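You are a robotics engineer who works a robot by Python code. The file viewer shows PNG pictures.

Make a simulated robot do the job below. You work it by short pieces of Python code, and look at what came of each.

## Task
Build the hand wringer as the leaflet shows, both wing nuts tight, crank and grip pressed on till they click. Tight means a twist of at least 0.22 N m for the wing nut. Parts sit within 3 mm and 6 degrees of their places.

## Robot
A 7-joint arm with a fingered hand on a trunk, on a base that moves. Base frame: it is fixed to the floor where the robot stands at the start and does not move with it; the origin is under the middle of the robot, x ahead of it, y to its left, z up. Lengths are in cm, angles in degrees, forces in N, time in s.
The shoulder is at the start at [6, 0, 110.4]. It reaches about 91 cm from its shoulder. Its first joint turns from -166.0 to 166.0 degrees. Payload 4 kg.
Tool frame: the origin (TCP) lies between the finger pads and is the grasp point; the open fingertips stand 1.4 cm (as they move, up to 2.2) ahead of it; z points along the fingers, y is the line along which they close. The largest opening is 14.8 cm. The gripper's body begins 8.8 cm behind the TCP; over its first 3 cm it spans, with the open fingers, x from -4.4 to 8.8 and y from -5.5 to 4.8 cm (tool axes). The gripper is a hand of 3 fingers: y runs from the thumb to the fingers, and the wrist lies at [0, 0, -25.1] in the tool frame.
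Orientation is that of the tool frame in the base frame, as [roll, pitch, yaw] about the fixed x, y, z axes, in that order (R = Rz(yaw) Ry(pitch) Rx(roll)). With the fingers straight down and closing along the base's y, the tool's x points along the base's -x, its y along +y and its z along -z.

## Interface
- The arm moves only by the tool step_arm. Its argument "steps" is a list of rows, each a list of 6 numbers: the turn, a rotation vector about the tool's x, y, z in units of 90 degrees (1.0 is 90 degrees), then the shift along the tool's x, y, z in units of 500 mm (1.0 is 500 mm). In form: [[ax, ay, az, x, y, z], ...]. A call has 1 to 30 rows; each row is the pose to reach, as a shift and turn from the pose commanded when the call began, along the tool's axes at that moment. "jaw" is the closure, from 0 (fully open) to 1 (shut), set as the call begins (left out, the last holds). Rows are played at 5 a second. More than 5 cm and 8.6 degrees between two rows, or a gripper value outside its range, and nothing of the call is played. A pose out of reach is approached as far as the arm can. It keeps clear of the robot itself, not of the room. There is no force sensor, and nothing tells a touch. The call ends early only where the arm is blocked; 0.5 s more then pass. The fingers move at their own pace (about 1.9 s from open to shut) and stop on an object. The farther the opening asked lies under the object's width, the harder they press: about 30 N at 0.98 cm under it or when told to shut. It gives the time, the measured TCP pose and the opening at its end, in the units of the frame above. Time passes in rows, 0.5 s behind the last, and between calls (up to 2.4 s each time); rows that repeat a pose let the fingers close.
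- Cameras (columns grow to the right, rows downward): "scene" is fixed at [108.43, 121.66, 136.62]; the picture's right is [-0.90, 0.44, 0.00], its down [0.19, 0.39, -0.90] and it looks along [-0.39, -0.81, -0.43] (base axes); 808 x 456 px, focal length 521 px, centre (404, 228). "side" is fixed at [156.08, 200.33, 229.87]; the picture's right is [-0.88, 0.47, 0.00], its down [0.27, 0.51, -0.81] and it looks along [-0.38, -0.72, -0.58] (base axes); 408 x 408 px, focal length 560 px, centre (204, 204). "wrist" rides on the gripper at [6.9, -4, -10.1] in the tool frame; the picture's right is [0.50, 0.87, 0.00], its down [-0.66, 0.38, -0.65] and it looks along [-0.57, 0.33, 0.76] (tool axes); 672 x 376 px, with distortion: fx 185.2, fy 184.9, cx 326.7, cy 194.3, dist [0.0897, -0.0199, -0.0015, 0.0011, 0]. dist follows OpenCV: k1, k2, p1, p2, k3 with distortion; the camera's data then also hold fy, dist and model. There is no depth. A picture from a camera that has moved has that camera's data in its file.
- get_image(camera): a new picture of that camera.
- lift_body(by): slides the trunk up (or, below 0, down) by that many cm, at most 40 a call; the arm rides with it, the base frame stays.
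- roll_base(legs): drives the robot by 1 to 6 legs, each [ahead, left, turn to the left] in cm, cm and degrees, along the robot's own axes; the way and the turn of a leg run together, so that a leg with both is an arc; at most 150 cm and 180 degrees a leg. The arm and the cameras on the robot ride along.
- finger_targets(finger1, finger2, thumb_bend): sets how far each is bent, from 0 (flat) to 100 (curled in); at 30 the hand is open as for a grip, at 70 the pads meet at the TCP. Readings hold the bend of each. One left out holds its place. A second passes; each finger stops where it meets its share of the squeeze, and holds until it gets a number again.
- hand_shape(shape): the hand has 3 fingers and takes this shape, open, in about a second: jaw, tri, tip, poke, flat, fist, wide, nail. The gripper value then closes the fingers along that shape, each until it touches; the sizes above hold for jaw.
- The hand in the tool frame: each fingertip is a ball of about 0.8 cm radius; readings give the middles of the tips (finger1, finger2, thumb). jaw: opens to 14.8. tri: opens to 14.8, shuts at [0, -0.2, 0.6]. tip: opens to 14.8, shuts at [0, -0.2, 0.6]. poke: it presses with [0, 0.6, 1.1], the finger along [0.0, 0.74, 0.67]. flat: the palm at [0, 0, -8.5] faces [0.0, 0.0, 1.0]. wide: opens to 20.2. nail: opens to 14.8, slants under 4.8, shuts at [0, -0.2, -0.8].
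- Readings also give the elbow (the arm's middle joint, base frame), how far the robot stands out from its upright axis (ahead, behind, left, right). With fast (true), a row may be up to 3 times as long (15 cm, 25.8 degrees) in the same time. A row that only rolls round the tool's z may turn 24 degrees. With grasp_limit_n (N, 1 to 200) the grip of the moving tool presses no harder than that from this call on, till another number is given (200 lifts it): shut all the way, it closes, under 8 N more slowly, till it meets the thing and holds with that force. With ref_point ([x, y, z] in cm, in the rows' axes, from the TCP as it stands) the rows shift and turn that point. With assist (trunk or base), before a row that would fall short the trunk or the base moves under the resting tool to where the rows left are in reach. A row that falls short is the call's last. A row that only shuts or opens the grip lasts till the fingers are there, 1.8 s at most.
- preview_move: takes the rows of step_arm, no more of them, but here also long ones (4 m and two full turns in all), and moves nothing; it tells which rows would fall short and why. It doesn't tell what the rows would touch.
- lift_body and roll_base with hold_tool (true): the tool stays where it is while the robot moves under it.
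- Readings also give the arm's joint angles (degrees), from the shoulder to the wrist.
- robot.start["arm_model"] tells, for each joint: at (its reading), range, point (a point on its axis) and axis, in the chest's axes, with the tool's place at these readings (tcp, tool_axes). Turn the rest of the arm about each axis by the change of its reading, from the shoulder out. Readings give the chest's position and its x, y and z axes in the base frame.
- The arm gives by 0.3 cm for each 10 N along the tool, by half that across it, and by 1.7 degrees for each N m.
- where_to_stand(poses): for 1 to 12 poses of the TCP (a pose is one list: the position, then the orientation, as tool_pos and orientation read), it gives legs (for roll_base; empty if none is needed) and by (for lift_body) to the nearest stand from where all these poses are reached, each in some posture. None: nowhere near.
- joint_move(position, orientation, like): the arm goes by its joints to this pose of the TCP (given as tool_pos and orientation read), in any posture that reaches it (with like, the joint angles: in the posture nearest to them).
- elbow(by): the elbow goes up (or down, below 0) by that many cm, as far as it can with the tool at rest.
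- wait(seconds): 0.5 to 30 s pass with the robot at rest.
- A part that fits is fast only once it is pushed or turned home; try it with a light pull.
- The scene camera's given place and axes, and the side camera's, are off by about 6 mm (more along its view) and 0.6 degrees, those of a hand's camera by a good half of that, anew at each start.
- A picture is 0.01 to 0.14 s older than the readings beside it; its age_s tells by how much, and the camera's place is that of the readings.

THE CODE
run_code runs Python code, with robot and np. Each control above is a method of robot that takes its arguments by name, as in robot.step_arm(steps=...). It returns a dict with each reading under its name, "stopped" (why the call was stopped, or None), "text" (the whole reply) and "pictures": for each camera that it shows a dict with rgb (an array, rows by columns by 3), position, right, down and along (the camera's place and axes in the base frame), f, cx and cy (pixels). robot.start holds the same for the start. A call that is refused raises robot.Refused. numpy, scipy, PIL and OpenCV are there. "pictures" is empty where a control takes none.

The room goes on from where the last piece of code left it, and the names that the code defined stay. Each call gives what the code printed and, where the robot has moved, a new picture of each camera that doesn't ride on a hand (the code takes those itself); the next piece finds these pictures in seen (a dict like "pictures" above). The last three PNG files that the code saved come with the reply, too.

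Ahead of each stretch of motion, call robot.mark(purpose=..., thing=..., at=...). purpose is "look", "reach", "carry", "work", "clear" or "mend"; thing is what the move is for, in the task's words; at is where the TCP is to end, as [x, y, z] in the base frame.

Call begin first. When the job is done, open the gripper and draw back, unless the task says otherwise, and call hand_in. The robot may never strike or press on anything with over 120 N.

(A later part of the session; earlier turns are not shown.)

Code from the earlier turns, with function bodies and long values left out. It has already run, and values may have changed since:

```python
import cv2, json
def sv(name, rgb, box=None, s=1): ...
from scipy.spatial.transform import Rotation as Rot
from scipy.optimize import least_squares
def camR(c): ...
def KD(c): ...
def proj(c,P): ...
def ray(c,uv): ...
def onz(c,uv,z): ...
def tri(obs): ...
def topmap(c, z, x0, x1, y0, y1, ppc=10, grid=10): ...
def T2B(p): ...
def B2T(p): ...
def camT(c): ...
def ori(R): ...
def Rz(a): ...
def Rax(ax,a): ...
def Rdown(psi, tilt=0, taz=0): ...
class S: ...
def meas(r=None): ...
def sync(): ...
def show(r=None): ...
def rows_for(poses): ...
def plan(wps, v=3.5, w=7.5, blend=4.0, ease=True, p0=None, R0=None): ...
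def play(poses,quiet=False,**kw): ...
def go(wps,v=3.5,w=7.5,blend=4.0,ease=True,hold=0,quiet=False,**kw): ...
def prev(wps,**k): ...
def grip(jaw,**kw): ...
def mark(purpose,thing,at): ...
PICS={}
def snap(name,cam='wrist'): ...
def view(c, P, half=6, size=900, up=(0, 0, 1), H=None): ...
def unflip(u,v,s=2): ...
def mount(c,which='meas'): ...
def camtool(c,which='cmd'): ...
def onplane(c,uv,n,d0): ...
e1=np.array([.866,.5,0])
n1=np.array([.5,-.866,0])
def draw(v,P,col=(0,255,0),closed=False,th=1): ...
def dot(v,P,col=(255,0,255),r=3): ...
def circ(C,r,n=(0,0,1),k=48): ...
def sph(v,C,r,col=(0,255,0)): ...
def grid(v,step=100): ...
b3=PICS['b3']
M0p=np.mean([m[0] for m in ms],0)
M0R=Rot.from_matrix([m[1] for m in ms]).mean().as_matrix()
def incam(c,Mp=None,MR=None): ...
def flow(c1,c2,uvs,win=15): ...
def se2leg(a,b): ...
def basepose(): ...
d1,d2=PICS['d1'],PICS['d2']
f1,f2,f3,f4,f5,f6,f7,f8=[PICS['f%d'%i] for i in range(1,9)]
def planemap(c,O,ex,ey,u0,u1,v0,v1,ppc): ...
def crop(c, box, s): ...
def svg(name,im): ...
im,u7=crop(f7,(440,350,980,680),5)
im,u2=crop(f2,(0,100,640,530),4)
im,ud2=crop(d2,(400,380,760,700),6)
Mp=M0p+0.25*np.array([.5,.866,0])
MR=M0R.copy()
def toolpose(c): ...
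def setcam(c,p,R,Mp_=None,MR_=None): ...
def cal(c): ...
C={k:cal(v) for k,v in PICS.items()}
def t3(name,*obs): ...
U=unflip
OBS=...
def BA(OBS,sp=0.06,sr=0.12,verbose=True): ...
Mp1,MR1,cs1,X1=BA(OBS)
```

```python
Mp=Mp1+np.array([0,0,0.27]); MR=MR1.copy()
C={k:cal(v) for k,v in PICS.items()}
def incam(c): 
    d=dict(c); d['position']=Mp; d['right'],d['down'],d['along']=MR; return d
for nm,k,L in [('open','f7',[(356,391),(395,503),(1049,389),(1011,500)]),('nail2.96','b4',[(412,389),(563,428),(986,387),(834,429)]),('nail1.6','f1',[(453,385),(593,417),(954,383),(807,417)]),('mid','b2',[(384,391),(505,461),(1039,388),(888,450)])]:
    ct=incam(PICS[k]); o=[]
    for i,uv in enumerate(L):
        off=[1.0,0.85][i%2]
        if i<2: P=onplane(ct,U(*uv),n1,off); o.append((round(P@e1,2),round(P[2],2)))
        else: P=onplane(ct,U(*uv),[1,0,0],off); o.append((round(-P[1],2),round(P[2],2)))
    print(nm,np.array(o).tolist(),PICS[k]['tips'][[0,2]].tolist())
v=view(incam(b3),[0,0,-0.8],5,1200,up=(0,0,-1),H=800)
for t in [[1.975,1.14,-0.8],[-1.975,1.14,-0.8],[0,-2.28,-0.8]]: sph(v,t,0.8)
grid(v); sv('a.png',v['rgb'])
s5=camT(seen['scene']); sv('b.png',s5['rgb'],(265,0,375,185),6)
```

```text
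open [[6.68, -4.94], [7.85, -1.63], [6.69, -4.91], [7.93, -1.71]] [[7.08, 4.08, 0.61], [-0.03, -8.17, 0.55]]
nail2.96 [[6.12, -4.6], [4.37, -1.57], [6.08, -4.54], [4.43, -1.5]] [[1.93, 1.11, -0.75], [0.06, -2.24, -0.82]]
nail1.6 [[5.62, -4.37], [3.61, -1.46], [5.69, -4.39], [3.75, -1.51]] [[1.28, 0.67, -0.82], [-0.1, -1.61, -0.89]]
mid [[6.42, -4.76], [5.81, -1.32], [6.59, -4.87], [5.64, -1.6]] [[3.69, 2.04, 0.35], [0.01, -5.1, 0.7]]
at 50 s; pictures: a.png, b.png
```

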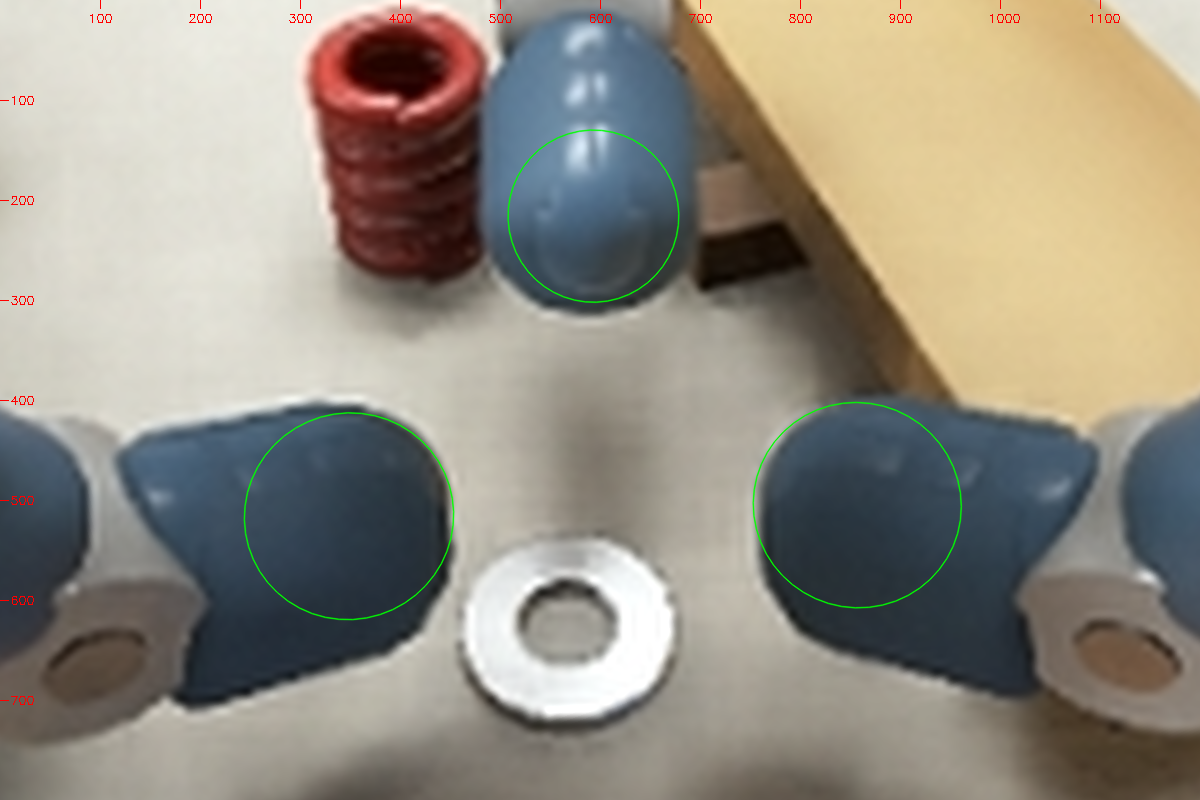

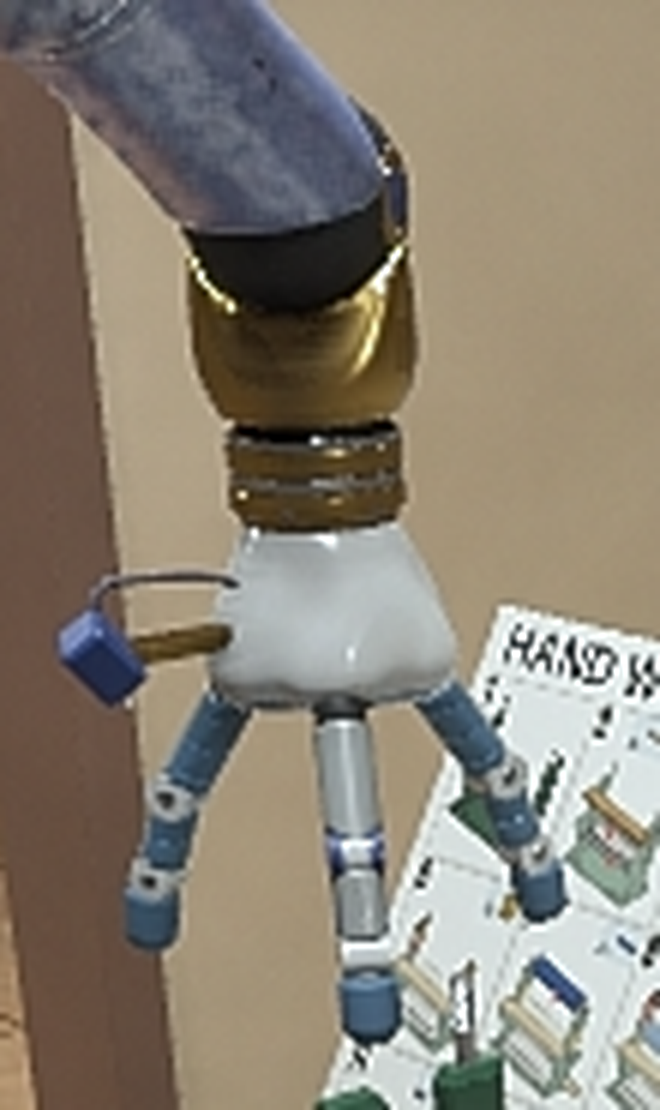

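```python
from scipy.spatial import ConvexHull
from scipy.ndimage import map_coordinates, gaussian_filter
def box(x0,x1,y0,y1,z0,z1): return np.array([[x,y,z] for x in (x0,x1) for y in (y0,y1) for z in (z0,z1)],float)
def cyl(c,r,h0,h1,ax=2,r1=None,k=24):
    t=np.arange(k)*2*np.pi/k; r1=r if r1 is None else r1
    o=[i for i in range(3) if i!=ax]; V=np.zeros((2*k,3))
    V[:,o[0]]=c[0]+np.r_[r*np.cos(t),r1*np.cos(t)]; V[:,o[1]]=c[1]+np.r_[r*np.sin(t),r1*np.sin(t)]; V[:k,ax]=h0; V[k:,ax]=h1
    return V
def hull(V):
    h=ConvexHull(V); E={}
    for fi,s in enumerate(h.simplices):
        for j in range(3):
            fj=h.neighbors[fi][j]
            if fj>fi:
                a,b=[s[m] for m in range(3) if m!=j]; n1_,n2_=h.equations[fi,:3],h.equations[fj,:3]
                ang=np.degrees(np.arccos(np.clip(n1_@n2_,-1,1)))
                if ang>1.5: E[(a,b)]=(n1_,n2_,ang)
    return np.unique(h.equations.round(6),axis=0),E
def occluded(pos,P,eqs,eps=0.03):
    D=P-pos; occ=np.zeros(len(P),bool)
    for eq in eqs:
        num=-(eq[:,:3]@pos+eq[:,3]+eps); den=D@eq[:,:3].T
        with np.errstate(divide='ignore',invalid='ignore'): t=num/den
        tin=np.where(den<0,t,-np.inf).max(1); tout=np.where(den>0,t,np.inf).min(1)
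        occ|=(tin<tout)&(tin<1)&(tout>0)
    return occ
FDIR=np.array([[.866,.5,0],[-.866,.5,0],[0,-1,0]])
def finger_chain(r,z,shape='jaw'):
    # base, knuckle, distal joint, tip as (radius, z)
    if shape=='nail' or z<-0.2: a=np.interp(z,[-0.8,0.6],[71,np.interp(r,[0.8,8.2],[40,-8])])
    else: a=np.interp(r,JAW_R,JAW_A)
    T=np.array([r,z]); Dj=T+2.25*np.array([np.sin(np.radians(a)),-np.cos(np.radians(a))]); B=np.array([3.7,-8.9])
    d=np.linalg.norm(Dj-B); d=min(d,8.44); u=(Dj-B)/np.linalg.norm(Dj-B)
    l=(4.95**2-3.5**2+d*d)/(2*d); h=np.sqrt(max(4.95**2-l*l,0)); K=B+u*l+h*np.array([u[1],-u[0]])
    return B,K,Dj,T
JAW_R=[0.8,8.2]; JAW_A=[40,-8]
def hand_caps(tips,shape='jaw'):
    caps=[]
    for e,t in zip(FDIR,tips):
        ch=[np.r_[e[:2]*q[0],q[1]] for q in finger_chain(np.array(t)@e,t[2],shape)]
        caps+=[(ch[0],ch[1],1.1),(ch[1],ch[1],1.2),(ch[1],ch[2],0.95),(ch[2],ch[3],1.0)]
    return caps
def seg_dist(P,a,b):
    ab=b-a; t=np.clip((P-a)@ab/max(ab@ab,1e-9),0,1); return np.linalg.norm(P-a-t[...,None]*ab,axis=-1)
def hand_occ(c,P,m=0.3):
    if 'tool' not in c: return np.zeros(len(P),bool)
    p,R=c['tool']; Q=(P-p)@R; o=R.T@(c['position']-p); D=Q-o; L=np.linalg.norm(D,axis=1); D=D/L[:,None]; occ=np.zeros(len(P),bool)
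    for a,b,r in hand_caps(c['tips'])+[(np.array([0,0,-12.]),np.array([0,0,-20.]),3.7)]:
        for s in np.linspace(0,1,7):
            q=a+(b-a)*s-o; t=D@q; dd=np.sqrt(np.maximum(q@q-t*t,0)); rr=r+(m if t.mean()>0 and s<2 else 0)
            occ|=(dd<rr)&(t>0)&(t<L+(0.3 if m>0.15 else -0.3))
    return occ
def edge_samples(c,solids,occl=(),step=2.0,hm=0.3,hs=None,skip=()):
    hs=hs or [hull(V) for V in solids]; pos=np.array(c['position']); S_=[]
    for si,(V,(eq,E)) in enumerate(zip(solids,hs)):
        if si in skip: continue
        for (a,b),(na,nb,ang) in E.items():
            m=(V[a]+V[b])/2; fa=na@(pos-m)>0; fb=nb@(pos-m)>0
            if not(fa or fb) or (ang<25 and fa==fb): continue
            dep=max((m-pos)@c['along'],0.4*np.linalg.norm(m-pos))
            dv=V[b]-V[a]; w=(m-pos)/np.linalg.norm(m-pos); n=np.linalg.norm(dv-w*(dv@w))*c['f']/dep/step
            n=int(n) if n>=1 else int((a+b)%3==0 or n>0.5)
            for t in (np.arange(n)+.5)/max(n,1): S_.append((si,a,b,t))
    if not S_: return np.zeros((0,4)),np.zeros((0,3)),np.zeros((0,3))
    off=np.r_[0,np.cumsum([len(V) for V in solids])]; A=np.concatenate(solids); S_=np.array(S_); si=S_[:,0].astype(int)
    ia=off[si]+S_[:,1].astype(int); ib=off[si]+S_[:,2].astype(int); t=S_[:,3]
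    P=A[ia]*(1-t[:,None])+A[ib]*t[:,None]; Tn=A[ib]-A[ia]; Tn/=np.linalg.norm(Tn,axis=1)[:,None]
    Q=(P-pos)@camR(c).T; ok=(Q[:,2]>0.5)&(np.hypot(Q[:,0],Q[:,1])<1.85*Q[:,2])
    uv=np.atleast_2d(proj(c,P)); H,W=c['rgb'].shape[:2]; ok&=(uv[:,0]>4)&(uv[:,0]<W-5)&(uv[:,1]>4)&(uv[:,1]<H-5)
    ok&=~occluded(pos,P,[h[0] for h in hs]+list(occl)); ok&=~hand_occ(c,P,hm)
    return np.c_[ia,ib,t,si][ok],P[ok],Tn[ok]
def smooth(c):
    if '_sm' not in c: c['_sm']=gaussian_filter((np.asarray(c['rgb'],float)/255)**1.5*255,(0.6,0.6,0))
    return c['_sm']
def find_edges(c,P,Tn,rng=2.5,thr=6):
    uv=np.atleast_2d(proj(c,P)); tv=np.atleast_2d(proj(c,P+0.02*Tn))-uv; tv/=np.linalg.norm(tv,axis=1)[:,None]+1e-12; nv=np.c_[-tv[:,1],tv[:,0]]
    s=np.arange(-rng-.75,rng+.76,.25); im=smooth(c); prof=0
    for k in (-1,0,1):
        X=uv[:,None,:]+s[None,:,None]*nv[:,None,:]+k*.8*tv[:,None,:]
        prof=prof+np.stack([map_coordinates(im[...,ch],[X[...,1],X[...,0]],order=1) for ch in range(3)],-1)/3
    g=np.linalg.norm(prof[:,4:]-prof[:,:-4],axis=2)/np.sqrt(3); s=s[2:-2]
    pk=(g[:,1:-1]>=g[:,:-2])&(g[:,1:-1]>g[:,2:]); sc_=np.where(pk,g[:,1:-1]*np.exp(-(s[1:-1]/rng)**2*0.7),0); j=sc_.argmax(1)+1; i=np.arange(len(P))
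    a,b,d=g[i,j-1],g[i,j],g[i,j+1]; off=s[j]+.25*np.clip(.5*(a-d)/(a-2*b+d-1e-9),-1,1)
    ok=(sc_.max(1)>0)&(b>thr)
    return uv+off[:,None]*nv,nv,ok,np.clip(b/20,0.3,1)
def efit(model,par,free,cams,rngs=(3,2,1.5,1.2),occl=(),prior=None,campose=False,mountfit=False,sp=0.06,sr=0.12,hm=0.3,thr=6,step=2.0,skip=(),verbose=True,pts=None):
    par=dict(par); free=list(free); prior=prior or {}; nf=len(free); nc=len(cams)
    x=np.r_[[par[k] for k in free],np.zeros(6*nc if campose else 0),np.zeros(6 if mountfit else 0)]; x0=x.copy()
    T0=[(toolpose(c) if campose else c.get('tool')) for c in cams]
    def getc(x):
        if not(campose or mountfit): return cams,Mp,MR
        Mp_,MR_=(Mp+x[-6:-3],Rot.from_rotvec(np.radians(x[-3:])).as_matrix()@MR) if mountfit else (Mp,MR)
        out=[]
        for i,c in enumerate(cams):
            d=x[nf+6*i:nf+6*i+6] if campose else np.zeros(6)
            out.append(setcam(c,T0[i][0]+d[:3],Rot.from_rotvec(np.radians(d[3:])).as_matrix()@T0[i][1],Mp_,MR_))
        return out,Mp_,MR_
    for c in cams: smooth(c)
    for rng in rngs:
        par.update(zip(free,x[:nf])); sol=model(par); hs=[hull(V) for V in sol]; cs=getc(x)[0]; data=[]
        for c in cs:
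            S_,P,Tn=edge_samples(c,sol,occl,step,hm,hs,skip)
            if len(P)<2: data.append(None); continue
            q,nv,ok,w=find_edges(c,P,Tn,rng,thr); data.append((S_[ok],q[ok],nv[ok],w[ok]) if ok.sum()>1 else None)
        def f(x,split=False):
            pp=dict(par); pp.update(zip(free,x[:nf])); A=np.concatenate(model(pp)); r=[]
            for c,dt in zip(getc(x)[0],data):
                if dt is None: r.append(np.zeros(0)); continue
                S_,q,nv,w=dt; t=S_[:,2:3]; P=A[S_[:,0].astype(int)]*(1-t)+A[S_[:,1].astype(int)]*t
                e=((proj(c,P)-q)*nv).sum(1)
                if split: r.append(e); continue
                e=e/0.45; sc_=max(1.0,rng/1.5); r.append(np.sign(e)*sc_*np.sqrt(np.log1p((e/sc_)**2))*w*0.5)
            if split: return r
            r.append(np.array([(x[i]-x0[i])/prior.get(k,2.0) for i,k in enumerate(free)]))
            if campose: d=x[nf:nf+6*nc].reshape(-1,6); r+=[(d[:,:3]/sp).ravel(),(d[:,3:]/sr).ravel()]
            if mountfit: r+=[x[-6:-3]/np.array([.2,.2,.001]),x[-3:]/.2]
            return np.concatenate(r)
        s=least_squares(f,x,max_nfev=12,diff_step=None); x=s.x
    par.update(zip(free,x[:nf])); sd_=np.sqrt(np.diag(np.linalg.inv(s.jac.T@s.jac)))
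    if verbose:
        print(' '.join('%s=%.3f(%.2f)'%(k,par[k],sd_[i]) for i,k in enumerate(free)))
        for i,(c,e) in enumerate(zip(cams,f(x,True))): print('  ',c.get('name'),len(e),'med|e|=%.2f'%(np.median(abs(e)) if len(e) else -1),x[nf+6*i:nf+6*i+6].round(2) if campose else '')
        if mountfit: print('mount d',x[-6:],sd_[-6:])
    cs,Mp_,MR_=getc(x)
    return (par,cs,Mp_,MR_) if (campose or mountfit) else par
def overlay(c,solids,P,half=10,size=900,H=None,col=(255,0,255),occl=(),up=(0,0,1),hm=0.0):
    v=view(c,P,half,size,up=up,H=H); S_,Q,Tn=edge_samples(c,solids,occl,step=0.7,hm=hm)
    if len(Q):
        for uv in np.atleast_2d(proj(v,Q)): cv2.circle(v['rgb'],tuple(np.round(uv*16).astype(int)),14,col,-1,cv2.LINE_AA,4)
    return v
def place(sol,p,R): return [V@R.T+np.array(p,float) for V in sol]
def frame_local(q):
    s=[box(-q['bx'],q['bx'],-q['by'],q['by'],0,q['bz'])]
    for sy in (-1,1):
        y0,y1=sy*q['py']-q['t'],sy*q['py']+q['t']
        s.append(box(-q['xo'],q['xo'],y0,y1,q['bz'],q['zs']))
        for sx in (-1,1):
            a,b=sorted((sx*q['xi'],sx*q['xo'])); ch=0.25
            s.append(np.r_[box(a,b,y0,y1,q['zs'],q['zc']),box(a+ch,b-ch,y0+ch,y1-ch,q['zc'],q['zt'])[1::2]])
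        s.append(np.array([[x,y,z] for y in (y0,y1) for x,z in ((q['xo'],q['zb']),(q['xb'],q['zb']),(q['xb'],q['zb']-q['db']),(q['xo'],q['zl']))]))
        s.append(cyl((q['pinx'],sy*q['py']),q['pinr'],q['zb'],q['pinz'],k=16))
        s.append(cyl((sy*q['sx'],sy*q['py']),q['sr'],q['zt'],q['sz'],k=16))
        a,b=sorted((sy*q['ry'],sy*(q['ry']+q['rw']))); s.append(box(-q['rx'],q['rx'],a,b,q['bz'],q['rz']))
        for sx in (-1,1):
            a,b=sorted((sy*q['rl'],sy*(q['ry']+q['rw']))); e,g=sorted((sx*q['rx'],sx*(q['rx']+q['rw']))); s.append(box(e,g,a,b,q['bz'],q['rz']))
    return s
def frame(q): return place(frame_local(q),[q['x'],q['y'],q['z']],Rz(q['yaw']))
FR=dict(x=82.5,y=20.07,z=80.1,yaw=0.75,bx=6.7,by=14.2,bz=1.2,py=12.5,t=0.55,xo=3.3,xi=1.3,zs=8.5,zc=20.4,zt=20.9,zb=11.6,xb=9.1,db=0.5,zl=5.0,pinx=6.65,pinr=0.35,pinz=13.0,sx=2.3,sr=0.38,sz=23.9,ry=10.5,rw=0.4,rx=5.5,rz=1.6,rl=6.9)
for n,k in (('a','f7'),('b','f2'),('c','f8')):
    sv(n+'.png',overlay(C[k],frame(FR),[83,20,90],22,1400,H=1000)['rgb'])
```

```text
at 50 s; pictures: a.png, b.png, c.png
```

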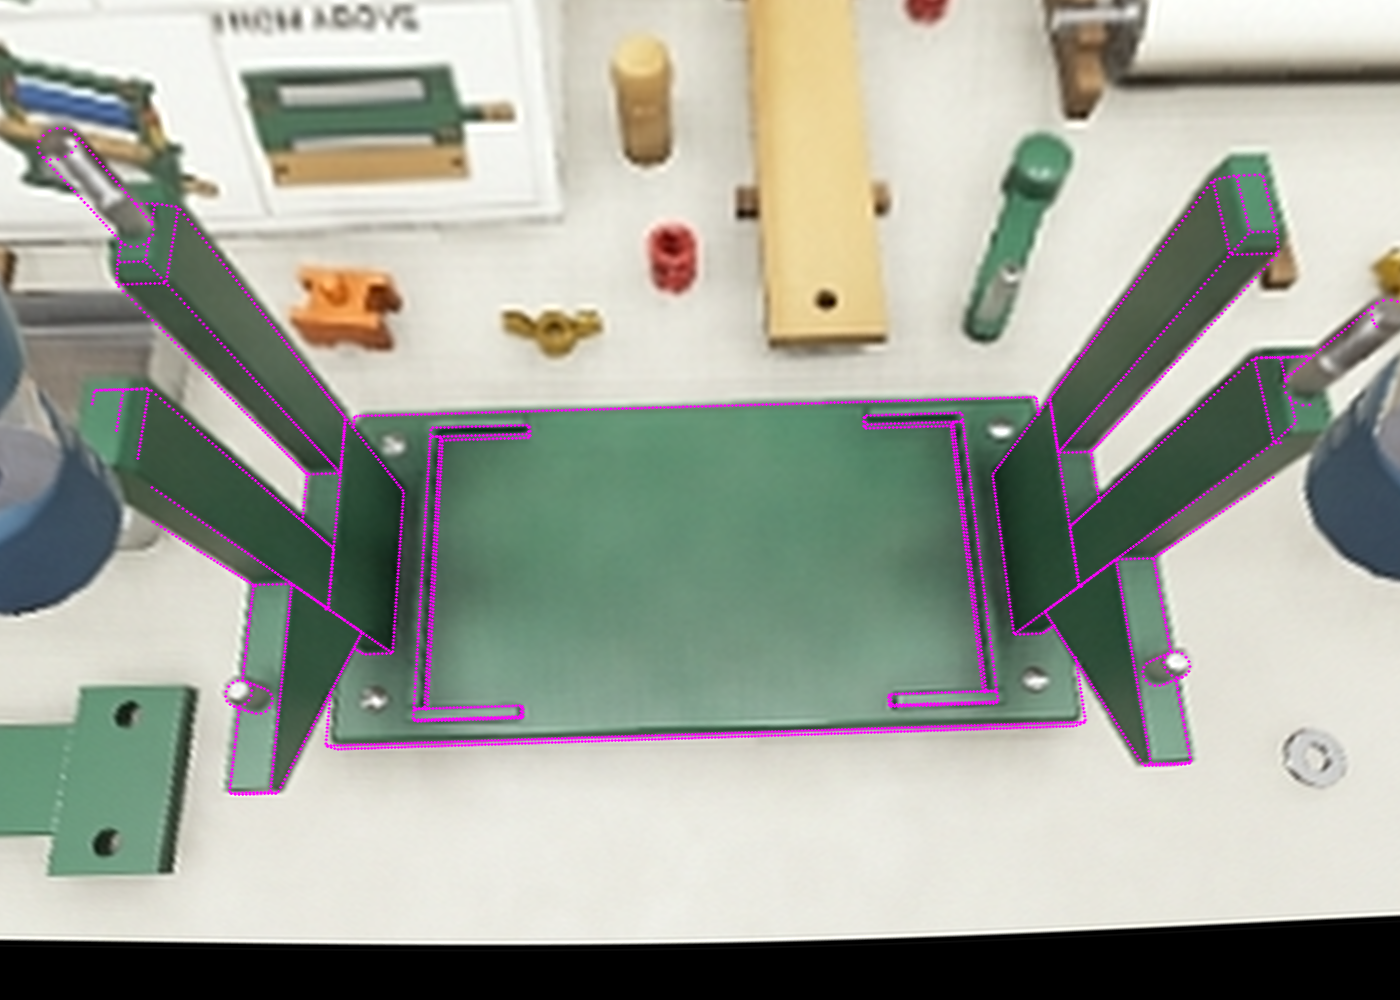

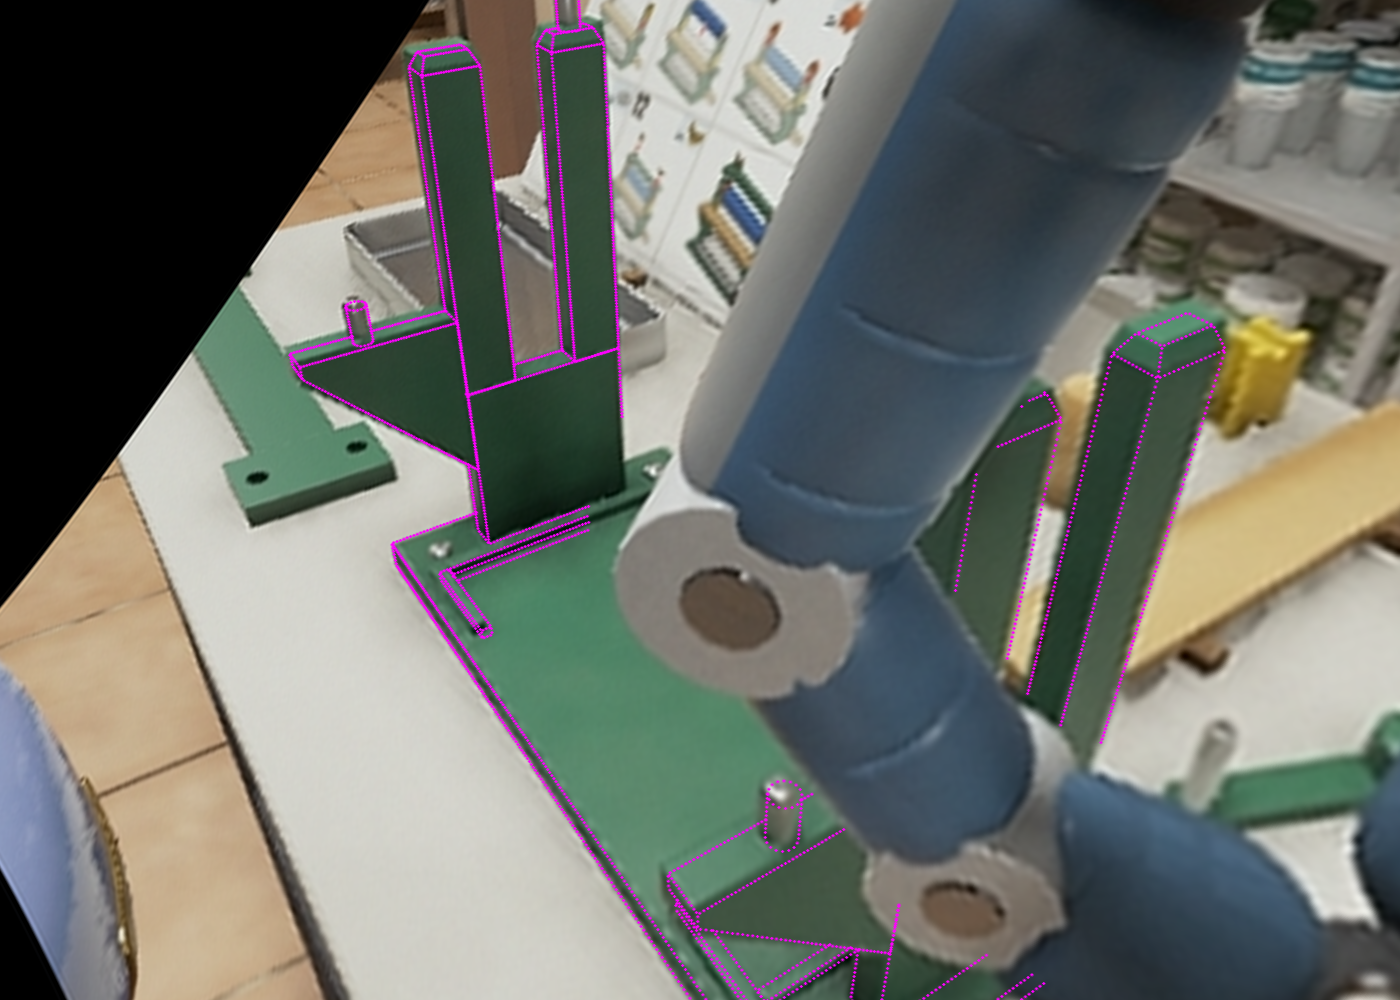

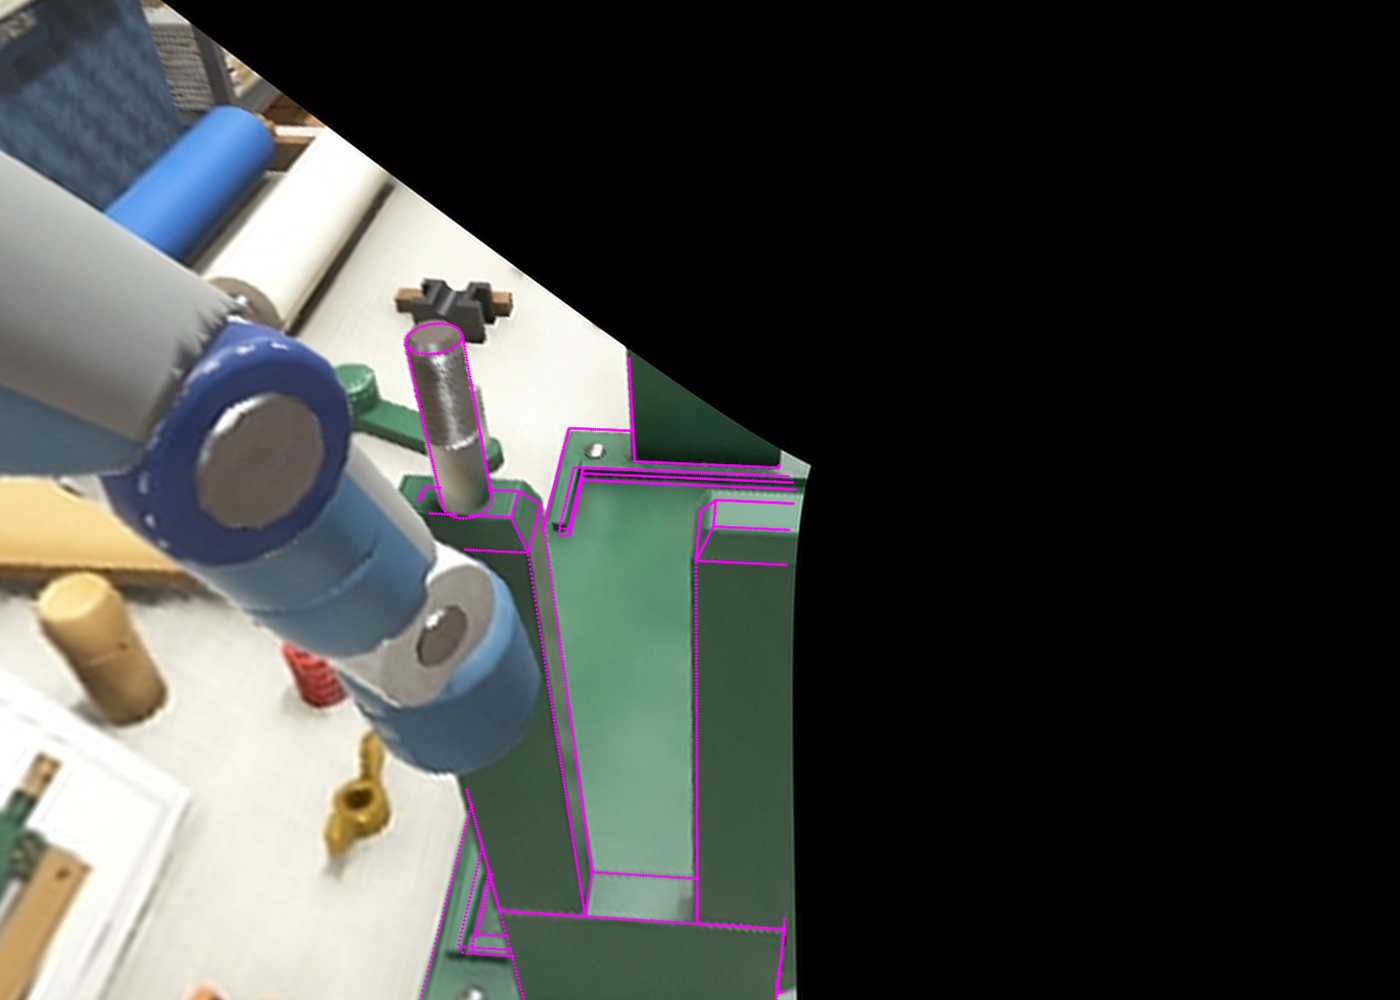

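```python
def frame_local(q):
    s=[box(-q['bx'],q['bx'],-q['by'],q['by'],0,q['bz'])]
    for sy in (-1,1):
        y0,y1=sy*q['py']-q['t'],sy*q['py']+q['t']
        s.append(box(-q['xo'],q['xo'],y0,y1,q['bz'],q['zs']))
        for sx in (-1,1):
            a,b=sx*q['xi'],sx*q['xo']
            s.append(np.r_[box(a,b,y0,y1,q['zs'],q['zc']),box(a+sx*q['chx'],b,y0+q['chy'],y1-q['chy'],q['zc'],q['zt'])[1::2]])
        s.append(np.array([[x,y,z] for y in (y0,y1) for x,z in ((q['xo'],q['zb']),(q['xb'],q['zb']),(q['xb'],q['zb']-q['db']),(q['xo'],q['zl']))]))
        s.append(cyl((q['pinx'],sy*q['py']),q['pinr'],q['zb'],q['pinz'],k=16))
        s.append(cyl((sy*q['sx'],sy*q['py']),q['sr'],q['zt'],q['sz'],k=16))
        a,b=sorted((sy*q['ry'],sy*(q['ry']+q['rw']))); s.append(box(-q['rx'],q['rx'],a,b,q['bz'],q['rz']))
        for sx in (-1,1):
            a,b=sorted((sy*q['rl'],sy*(q['ry']+q['rw']))); e,g=sorted((sx*q['rx'],sx*(q['rx']+q['rw']))); s.append(box(e,g,a,b,q['bz'],q['rz']))
    return s
FR.update(chx=.25,chy=.2,zc=20.6,zt=21.0,zb=11.7,z=80.0,bz=1.2,zs=8.6,pinz=13.2,sz=24.0)
import time; t0=time.time()
names=['b1','b2r','b3','d1','d2','f1','f2','f3','f5','f6','f7','f8']
leaf=[np.array([[66.1,13.9,80.0],[66.9,-28.5,80.0],[52.0,13.8,106.6],[52.6,-28.5,106.6],[65.6,13.9,80.0],[66.4,-28.5,80.0],[51.5,13.8,106.4],[52.1,-28.5,106.4]])]
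FR,cs,Mp2,MR2=efit(frame,FR,list(FR),[C[k] for k in names],campose=True,mountfit=True,step=3,occl=[hull(v)[0] for v in leaf],prior=dict(chx=.1,chy=.1,db=.2))
print(time.time()-t0)
Mp,MR=Mp2,MR2
C={k:cal(v) for k,v in PICS.items()}
for k,c in zip(names,cs): C[k]=c
for n,k in (('a','f7'),('c','f8')):
    sv(n+'.png',overlay(C[k],frame(FR),[83,20,90] if n=='a' else [82,8,96],22 if n=='a' else 12,1400,H=1000)['rgb'])
```

```text
x=82.411(0.03) y=20.020(0.03) z=80.262(0.04) yaw=0.619(0.06) bx=6.755(0.01) by=14.121(0.02) bz=0.983(0.02) py=12.469(0.01) t=0.574(0.01) xo=3.382(0.01) xi=1.248(0.01) zs=8.351(0.03) zc=20.421(0.06) zt=20.851(0.04) zb=11.676(0.03) xb=9.193(0.02) db=0.905(0.06) zl=4.828(0.05) pinx=6.781(0.02) pinr=0.295(0.02) pinz=13.042(0.06) sx=2.300(0.01) sr=0.394(0.01) sz=23.738(0.04) ry=10.816(0.02) rw=0.018(0.02) rx=5.914(0.02) rz=0.983(0.02) rl=7.178(0.11) chx=0.246(0.02) chy=0.138(0.01)
   b1 168 med|e|=0.25 [ 0.01 -0.03  0.01 -0.08 -0.03 -0.06]
   b2r 75 med|e|=0.20 [ 0.02 -0.01  0.04 -0.07 -0.09  0.01]
   b3 178 med|e|=0.21 [0.03 0.01 0.02 0.07 0.02 0.05]
   d1 374 med|e|=0.24 [-0.01  0.02  0.01  0.01  0.14 -0.03]
   d2 419 med|e|=0.26 [-0.04 -0.03 -0.01  0.07  0.15  0.11]
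   f1 284 med|e|=0.23 [ 0.   -0.01 -0.03  0.01  0.06  0.03]
   f2 499 med|e|=0.20 [-0.05  0.   -0.   -0.   -0.08 -0.06]
   f3 354 med|e|=0.18 [ 0.02  0.06 -0.03  0.08 -0.06 -0.  ]
   f5 223 med|e|=0.11 [-0.01  0.05 -0.06  0.14 -0.01 -0.07]
   f6 339 med|e|=0.17 [ 0.   -0.01 -0.    0.06 -0.02 -0.03]
   f7 672 med|e|=0.21 [ 0.05 -0.02 -0.02 -0.05  0.06 -0.  ]
   f8 452 med|e|=0.21 [-0.03 -0.03  0.07 -0.03  0.03  0.03]
mount d [-0.046  0.07   0.    -0.084  0.053 -0.036] [0.039 0.038 0.001 0.047 0.055 0.054]
34.53972125053406
at 50 s; pictures: a.png, c.png
```

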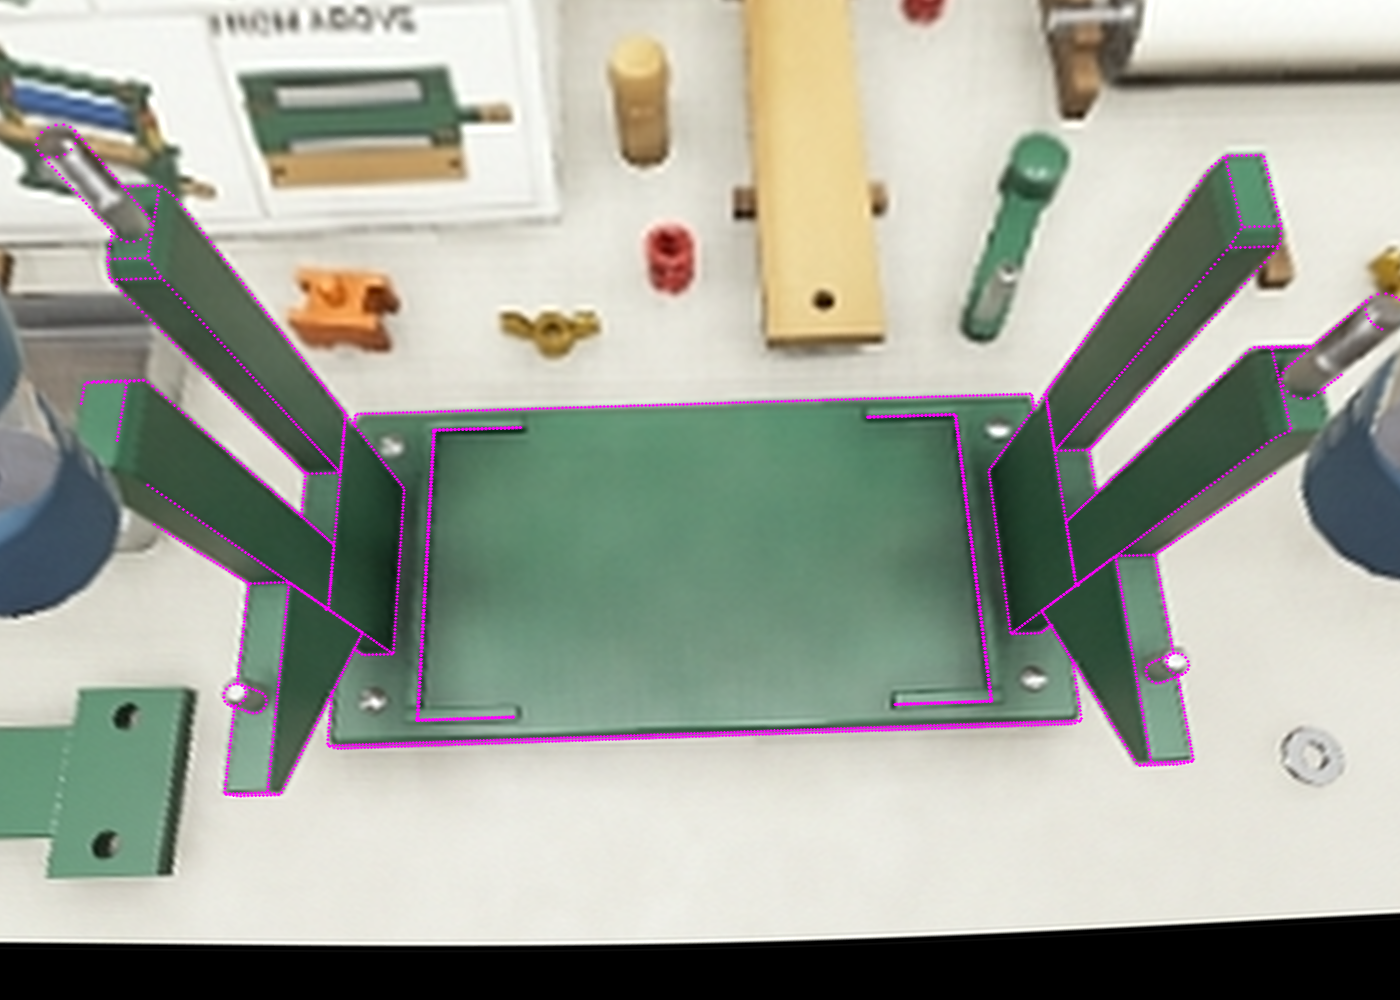

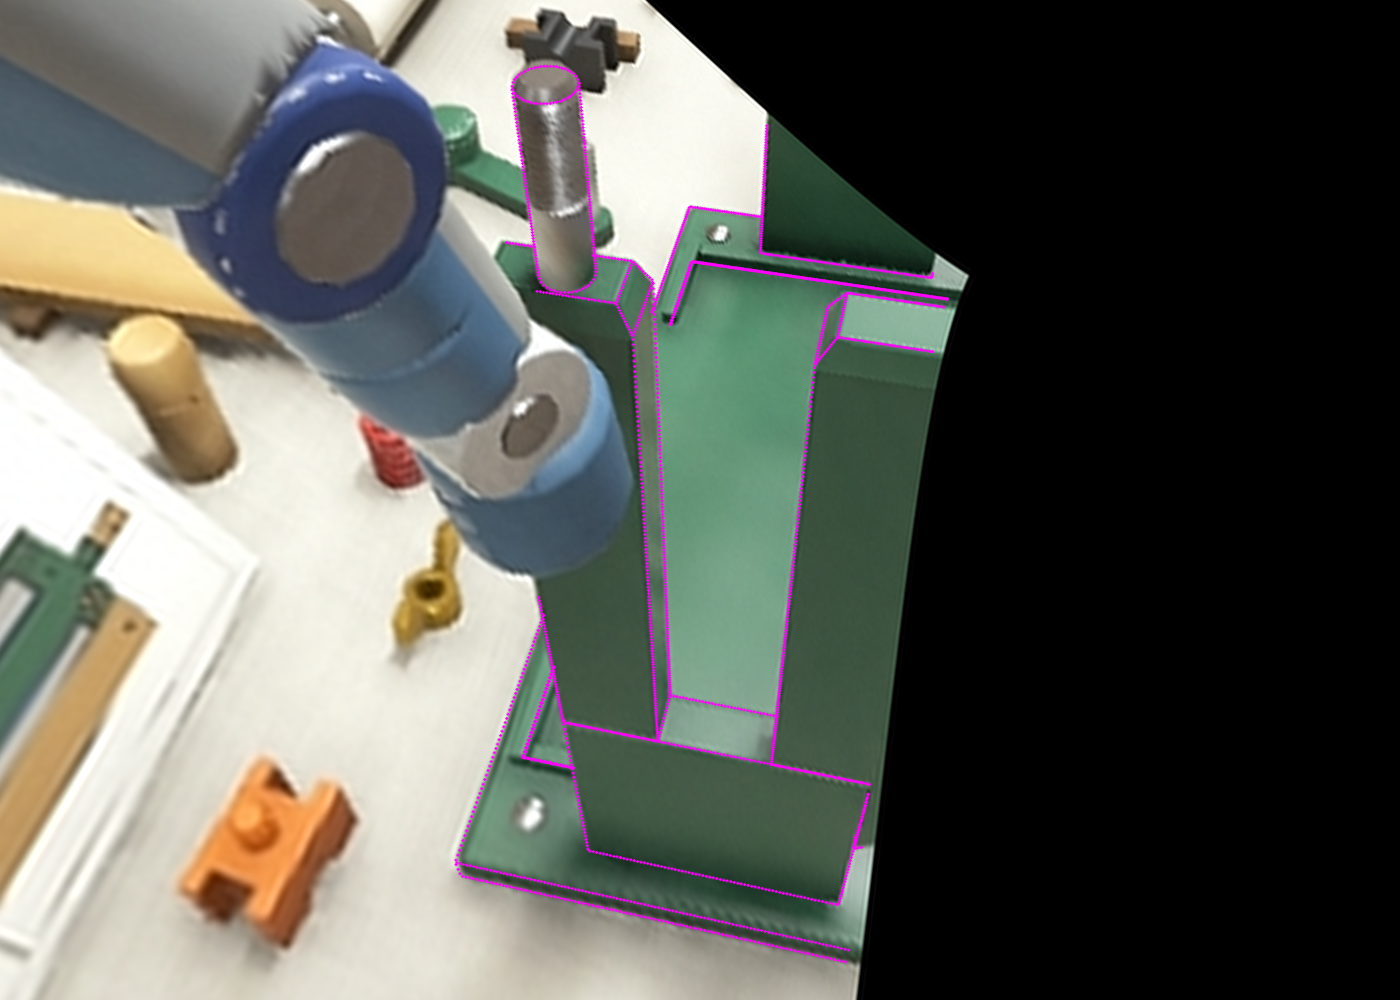

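```python
FR.update(z=80.03,bz=1.2,zs=8.58,zc=20.55,zt=21.08,zb=11.9,zl=5.05,pinz=13.3,sz=23.97,py=12.5,t=0.6,xo=3.4,xi=1.25,pinx=6.8,pinr=0.3,sr=0.4,chx=.27,chy=.2,rw=0.4,rz=1.6,ry=10.65,rx=5.65,rl=7.1)
q=efit(frame,FR,['ry','rx','rz','rw'],[C[k] for k in ['f1','f2','f3','f5','f6','f7','f8']],rngs=(1.2,1,0.8),prior=dict(rw=.03,rz=.1,rx=.2,ry=.2),thr=4,step=1.5)
sv('a.png',np.concatenate([overlay(C['f8'],frame(q),[78,30,81.5],5,700)['rgb'],overlay(C['f6'],frame(q),[87,11,81.5],5,700)['rgb']],1))
for uv in [(390,635),(722,624),(714,461),(463,467)]: print(onz(C['f8'],U(*uv),82.5))
def tray(q):
    a,b,h,w=q['a'],q['b'],q['h'],0.15
    return place([box(-a,a,-b,b,0,0.15),box(a-w,a,-b+.3,b-.3,0,h),box(-a,-a+w,-b+.3,b-.3,0,h),box(-a+.3,a-.3,b-w,b,0,h),box(-a+.3,a-.3,-b,-b+w,0,h)],[q['x'],q['y'],80.03],Rz(q['yaw']))
TR=dict(x=76,y=-13.5,yaw=1,a=5.3,b=10.3,h=2.5)
sv('b.png',overlay(C['f8'],tray(TR),[76,-13,81],15,1200,H=800)['rgb'])
sv('c.png',overlay(C['f2'],tray(TR),[76,-13,81],12,1200,H=800)['rgb'])
```

```text
ry=10.831(0.01) rx=5.699(0.01) rz=1.675(0.01) rw=0.319(0.02)
   f1 546 med|e|=0.19 
   f2 994 med|e|=0.27 
   f3 687 med|e|=0.33 
   f5 286 med|e|=0.18 
   f6 673 med|e|=0.35 
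   f7 1366 med|e|=0.28 
   f8 776 med|e|=0.34 
[ 81.56  -22.457  82.5  ]
[81.481 -2.055 82.5  ]
[70.591 -2.043 82.5  ]
[ 70.826 -22.635  82.5  ]
at 50 s; pictures: a.png, b.png, c.png
```

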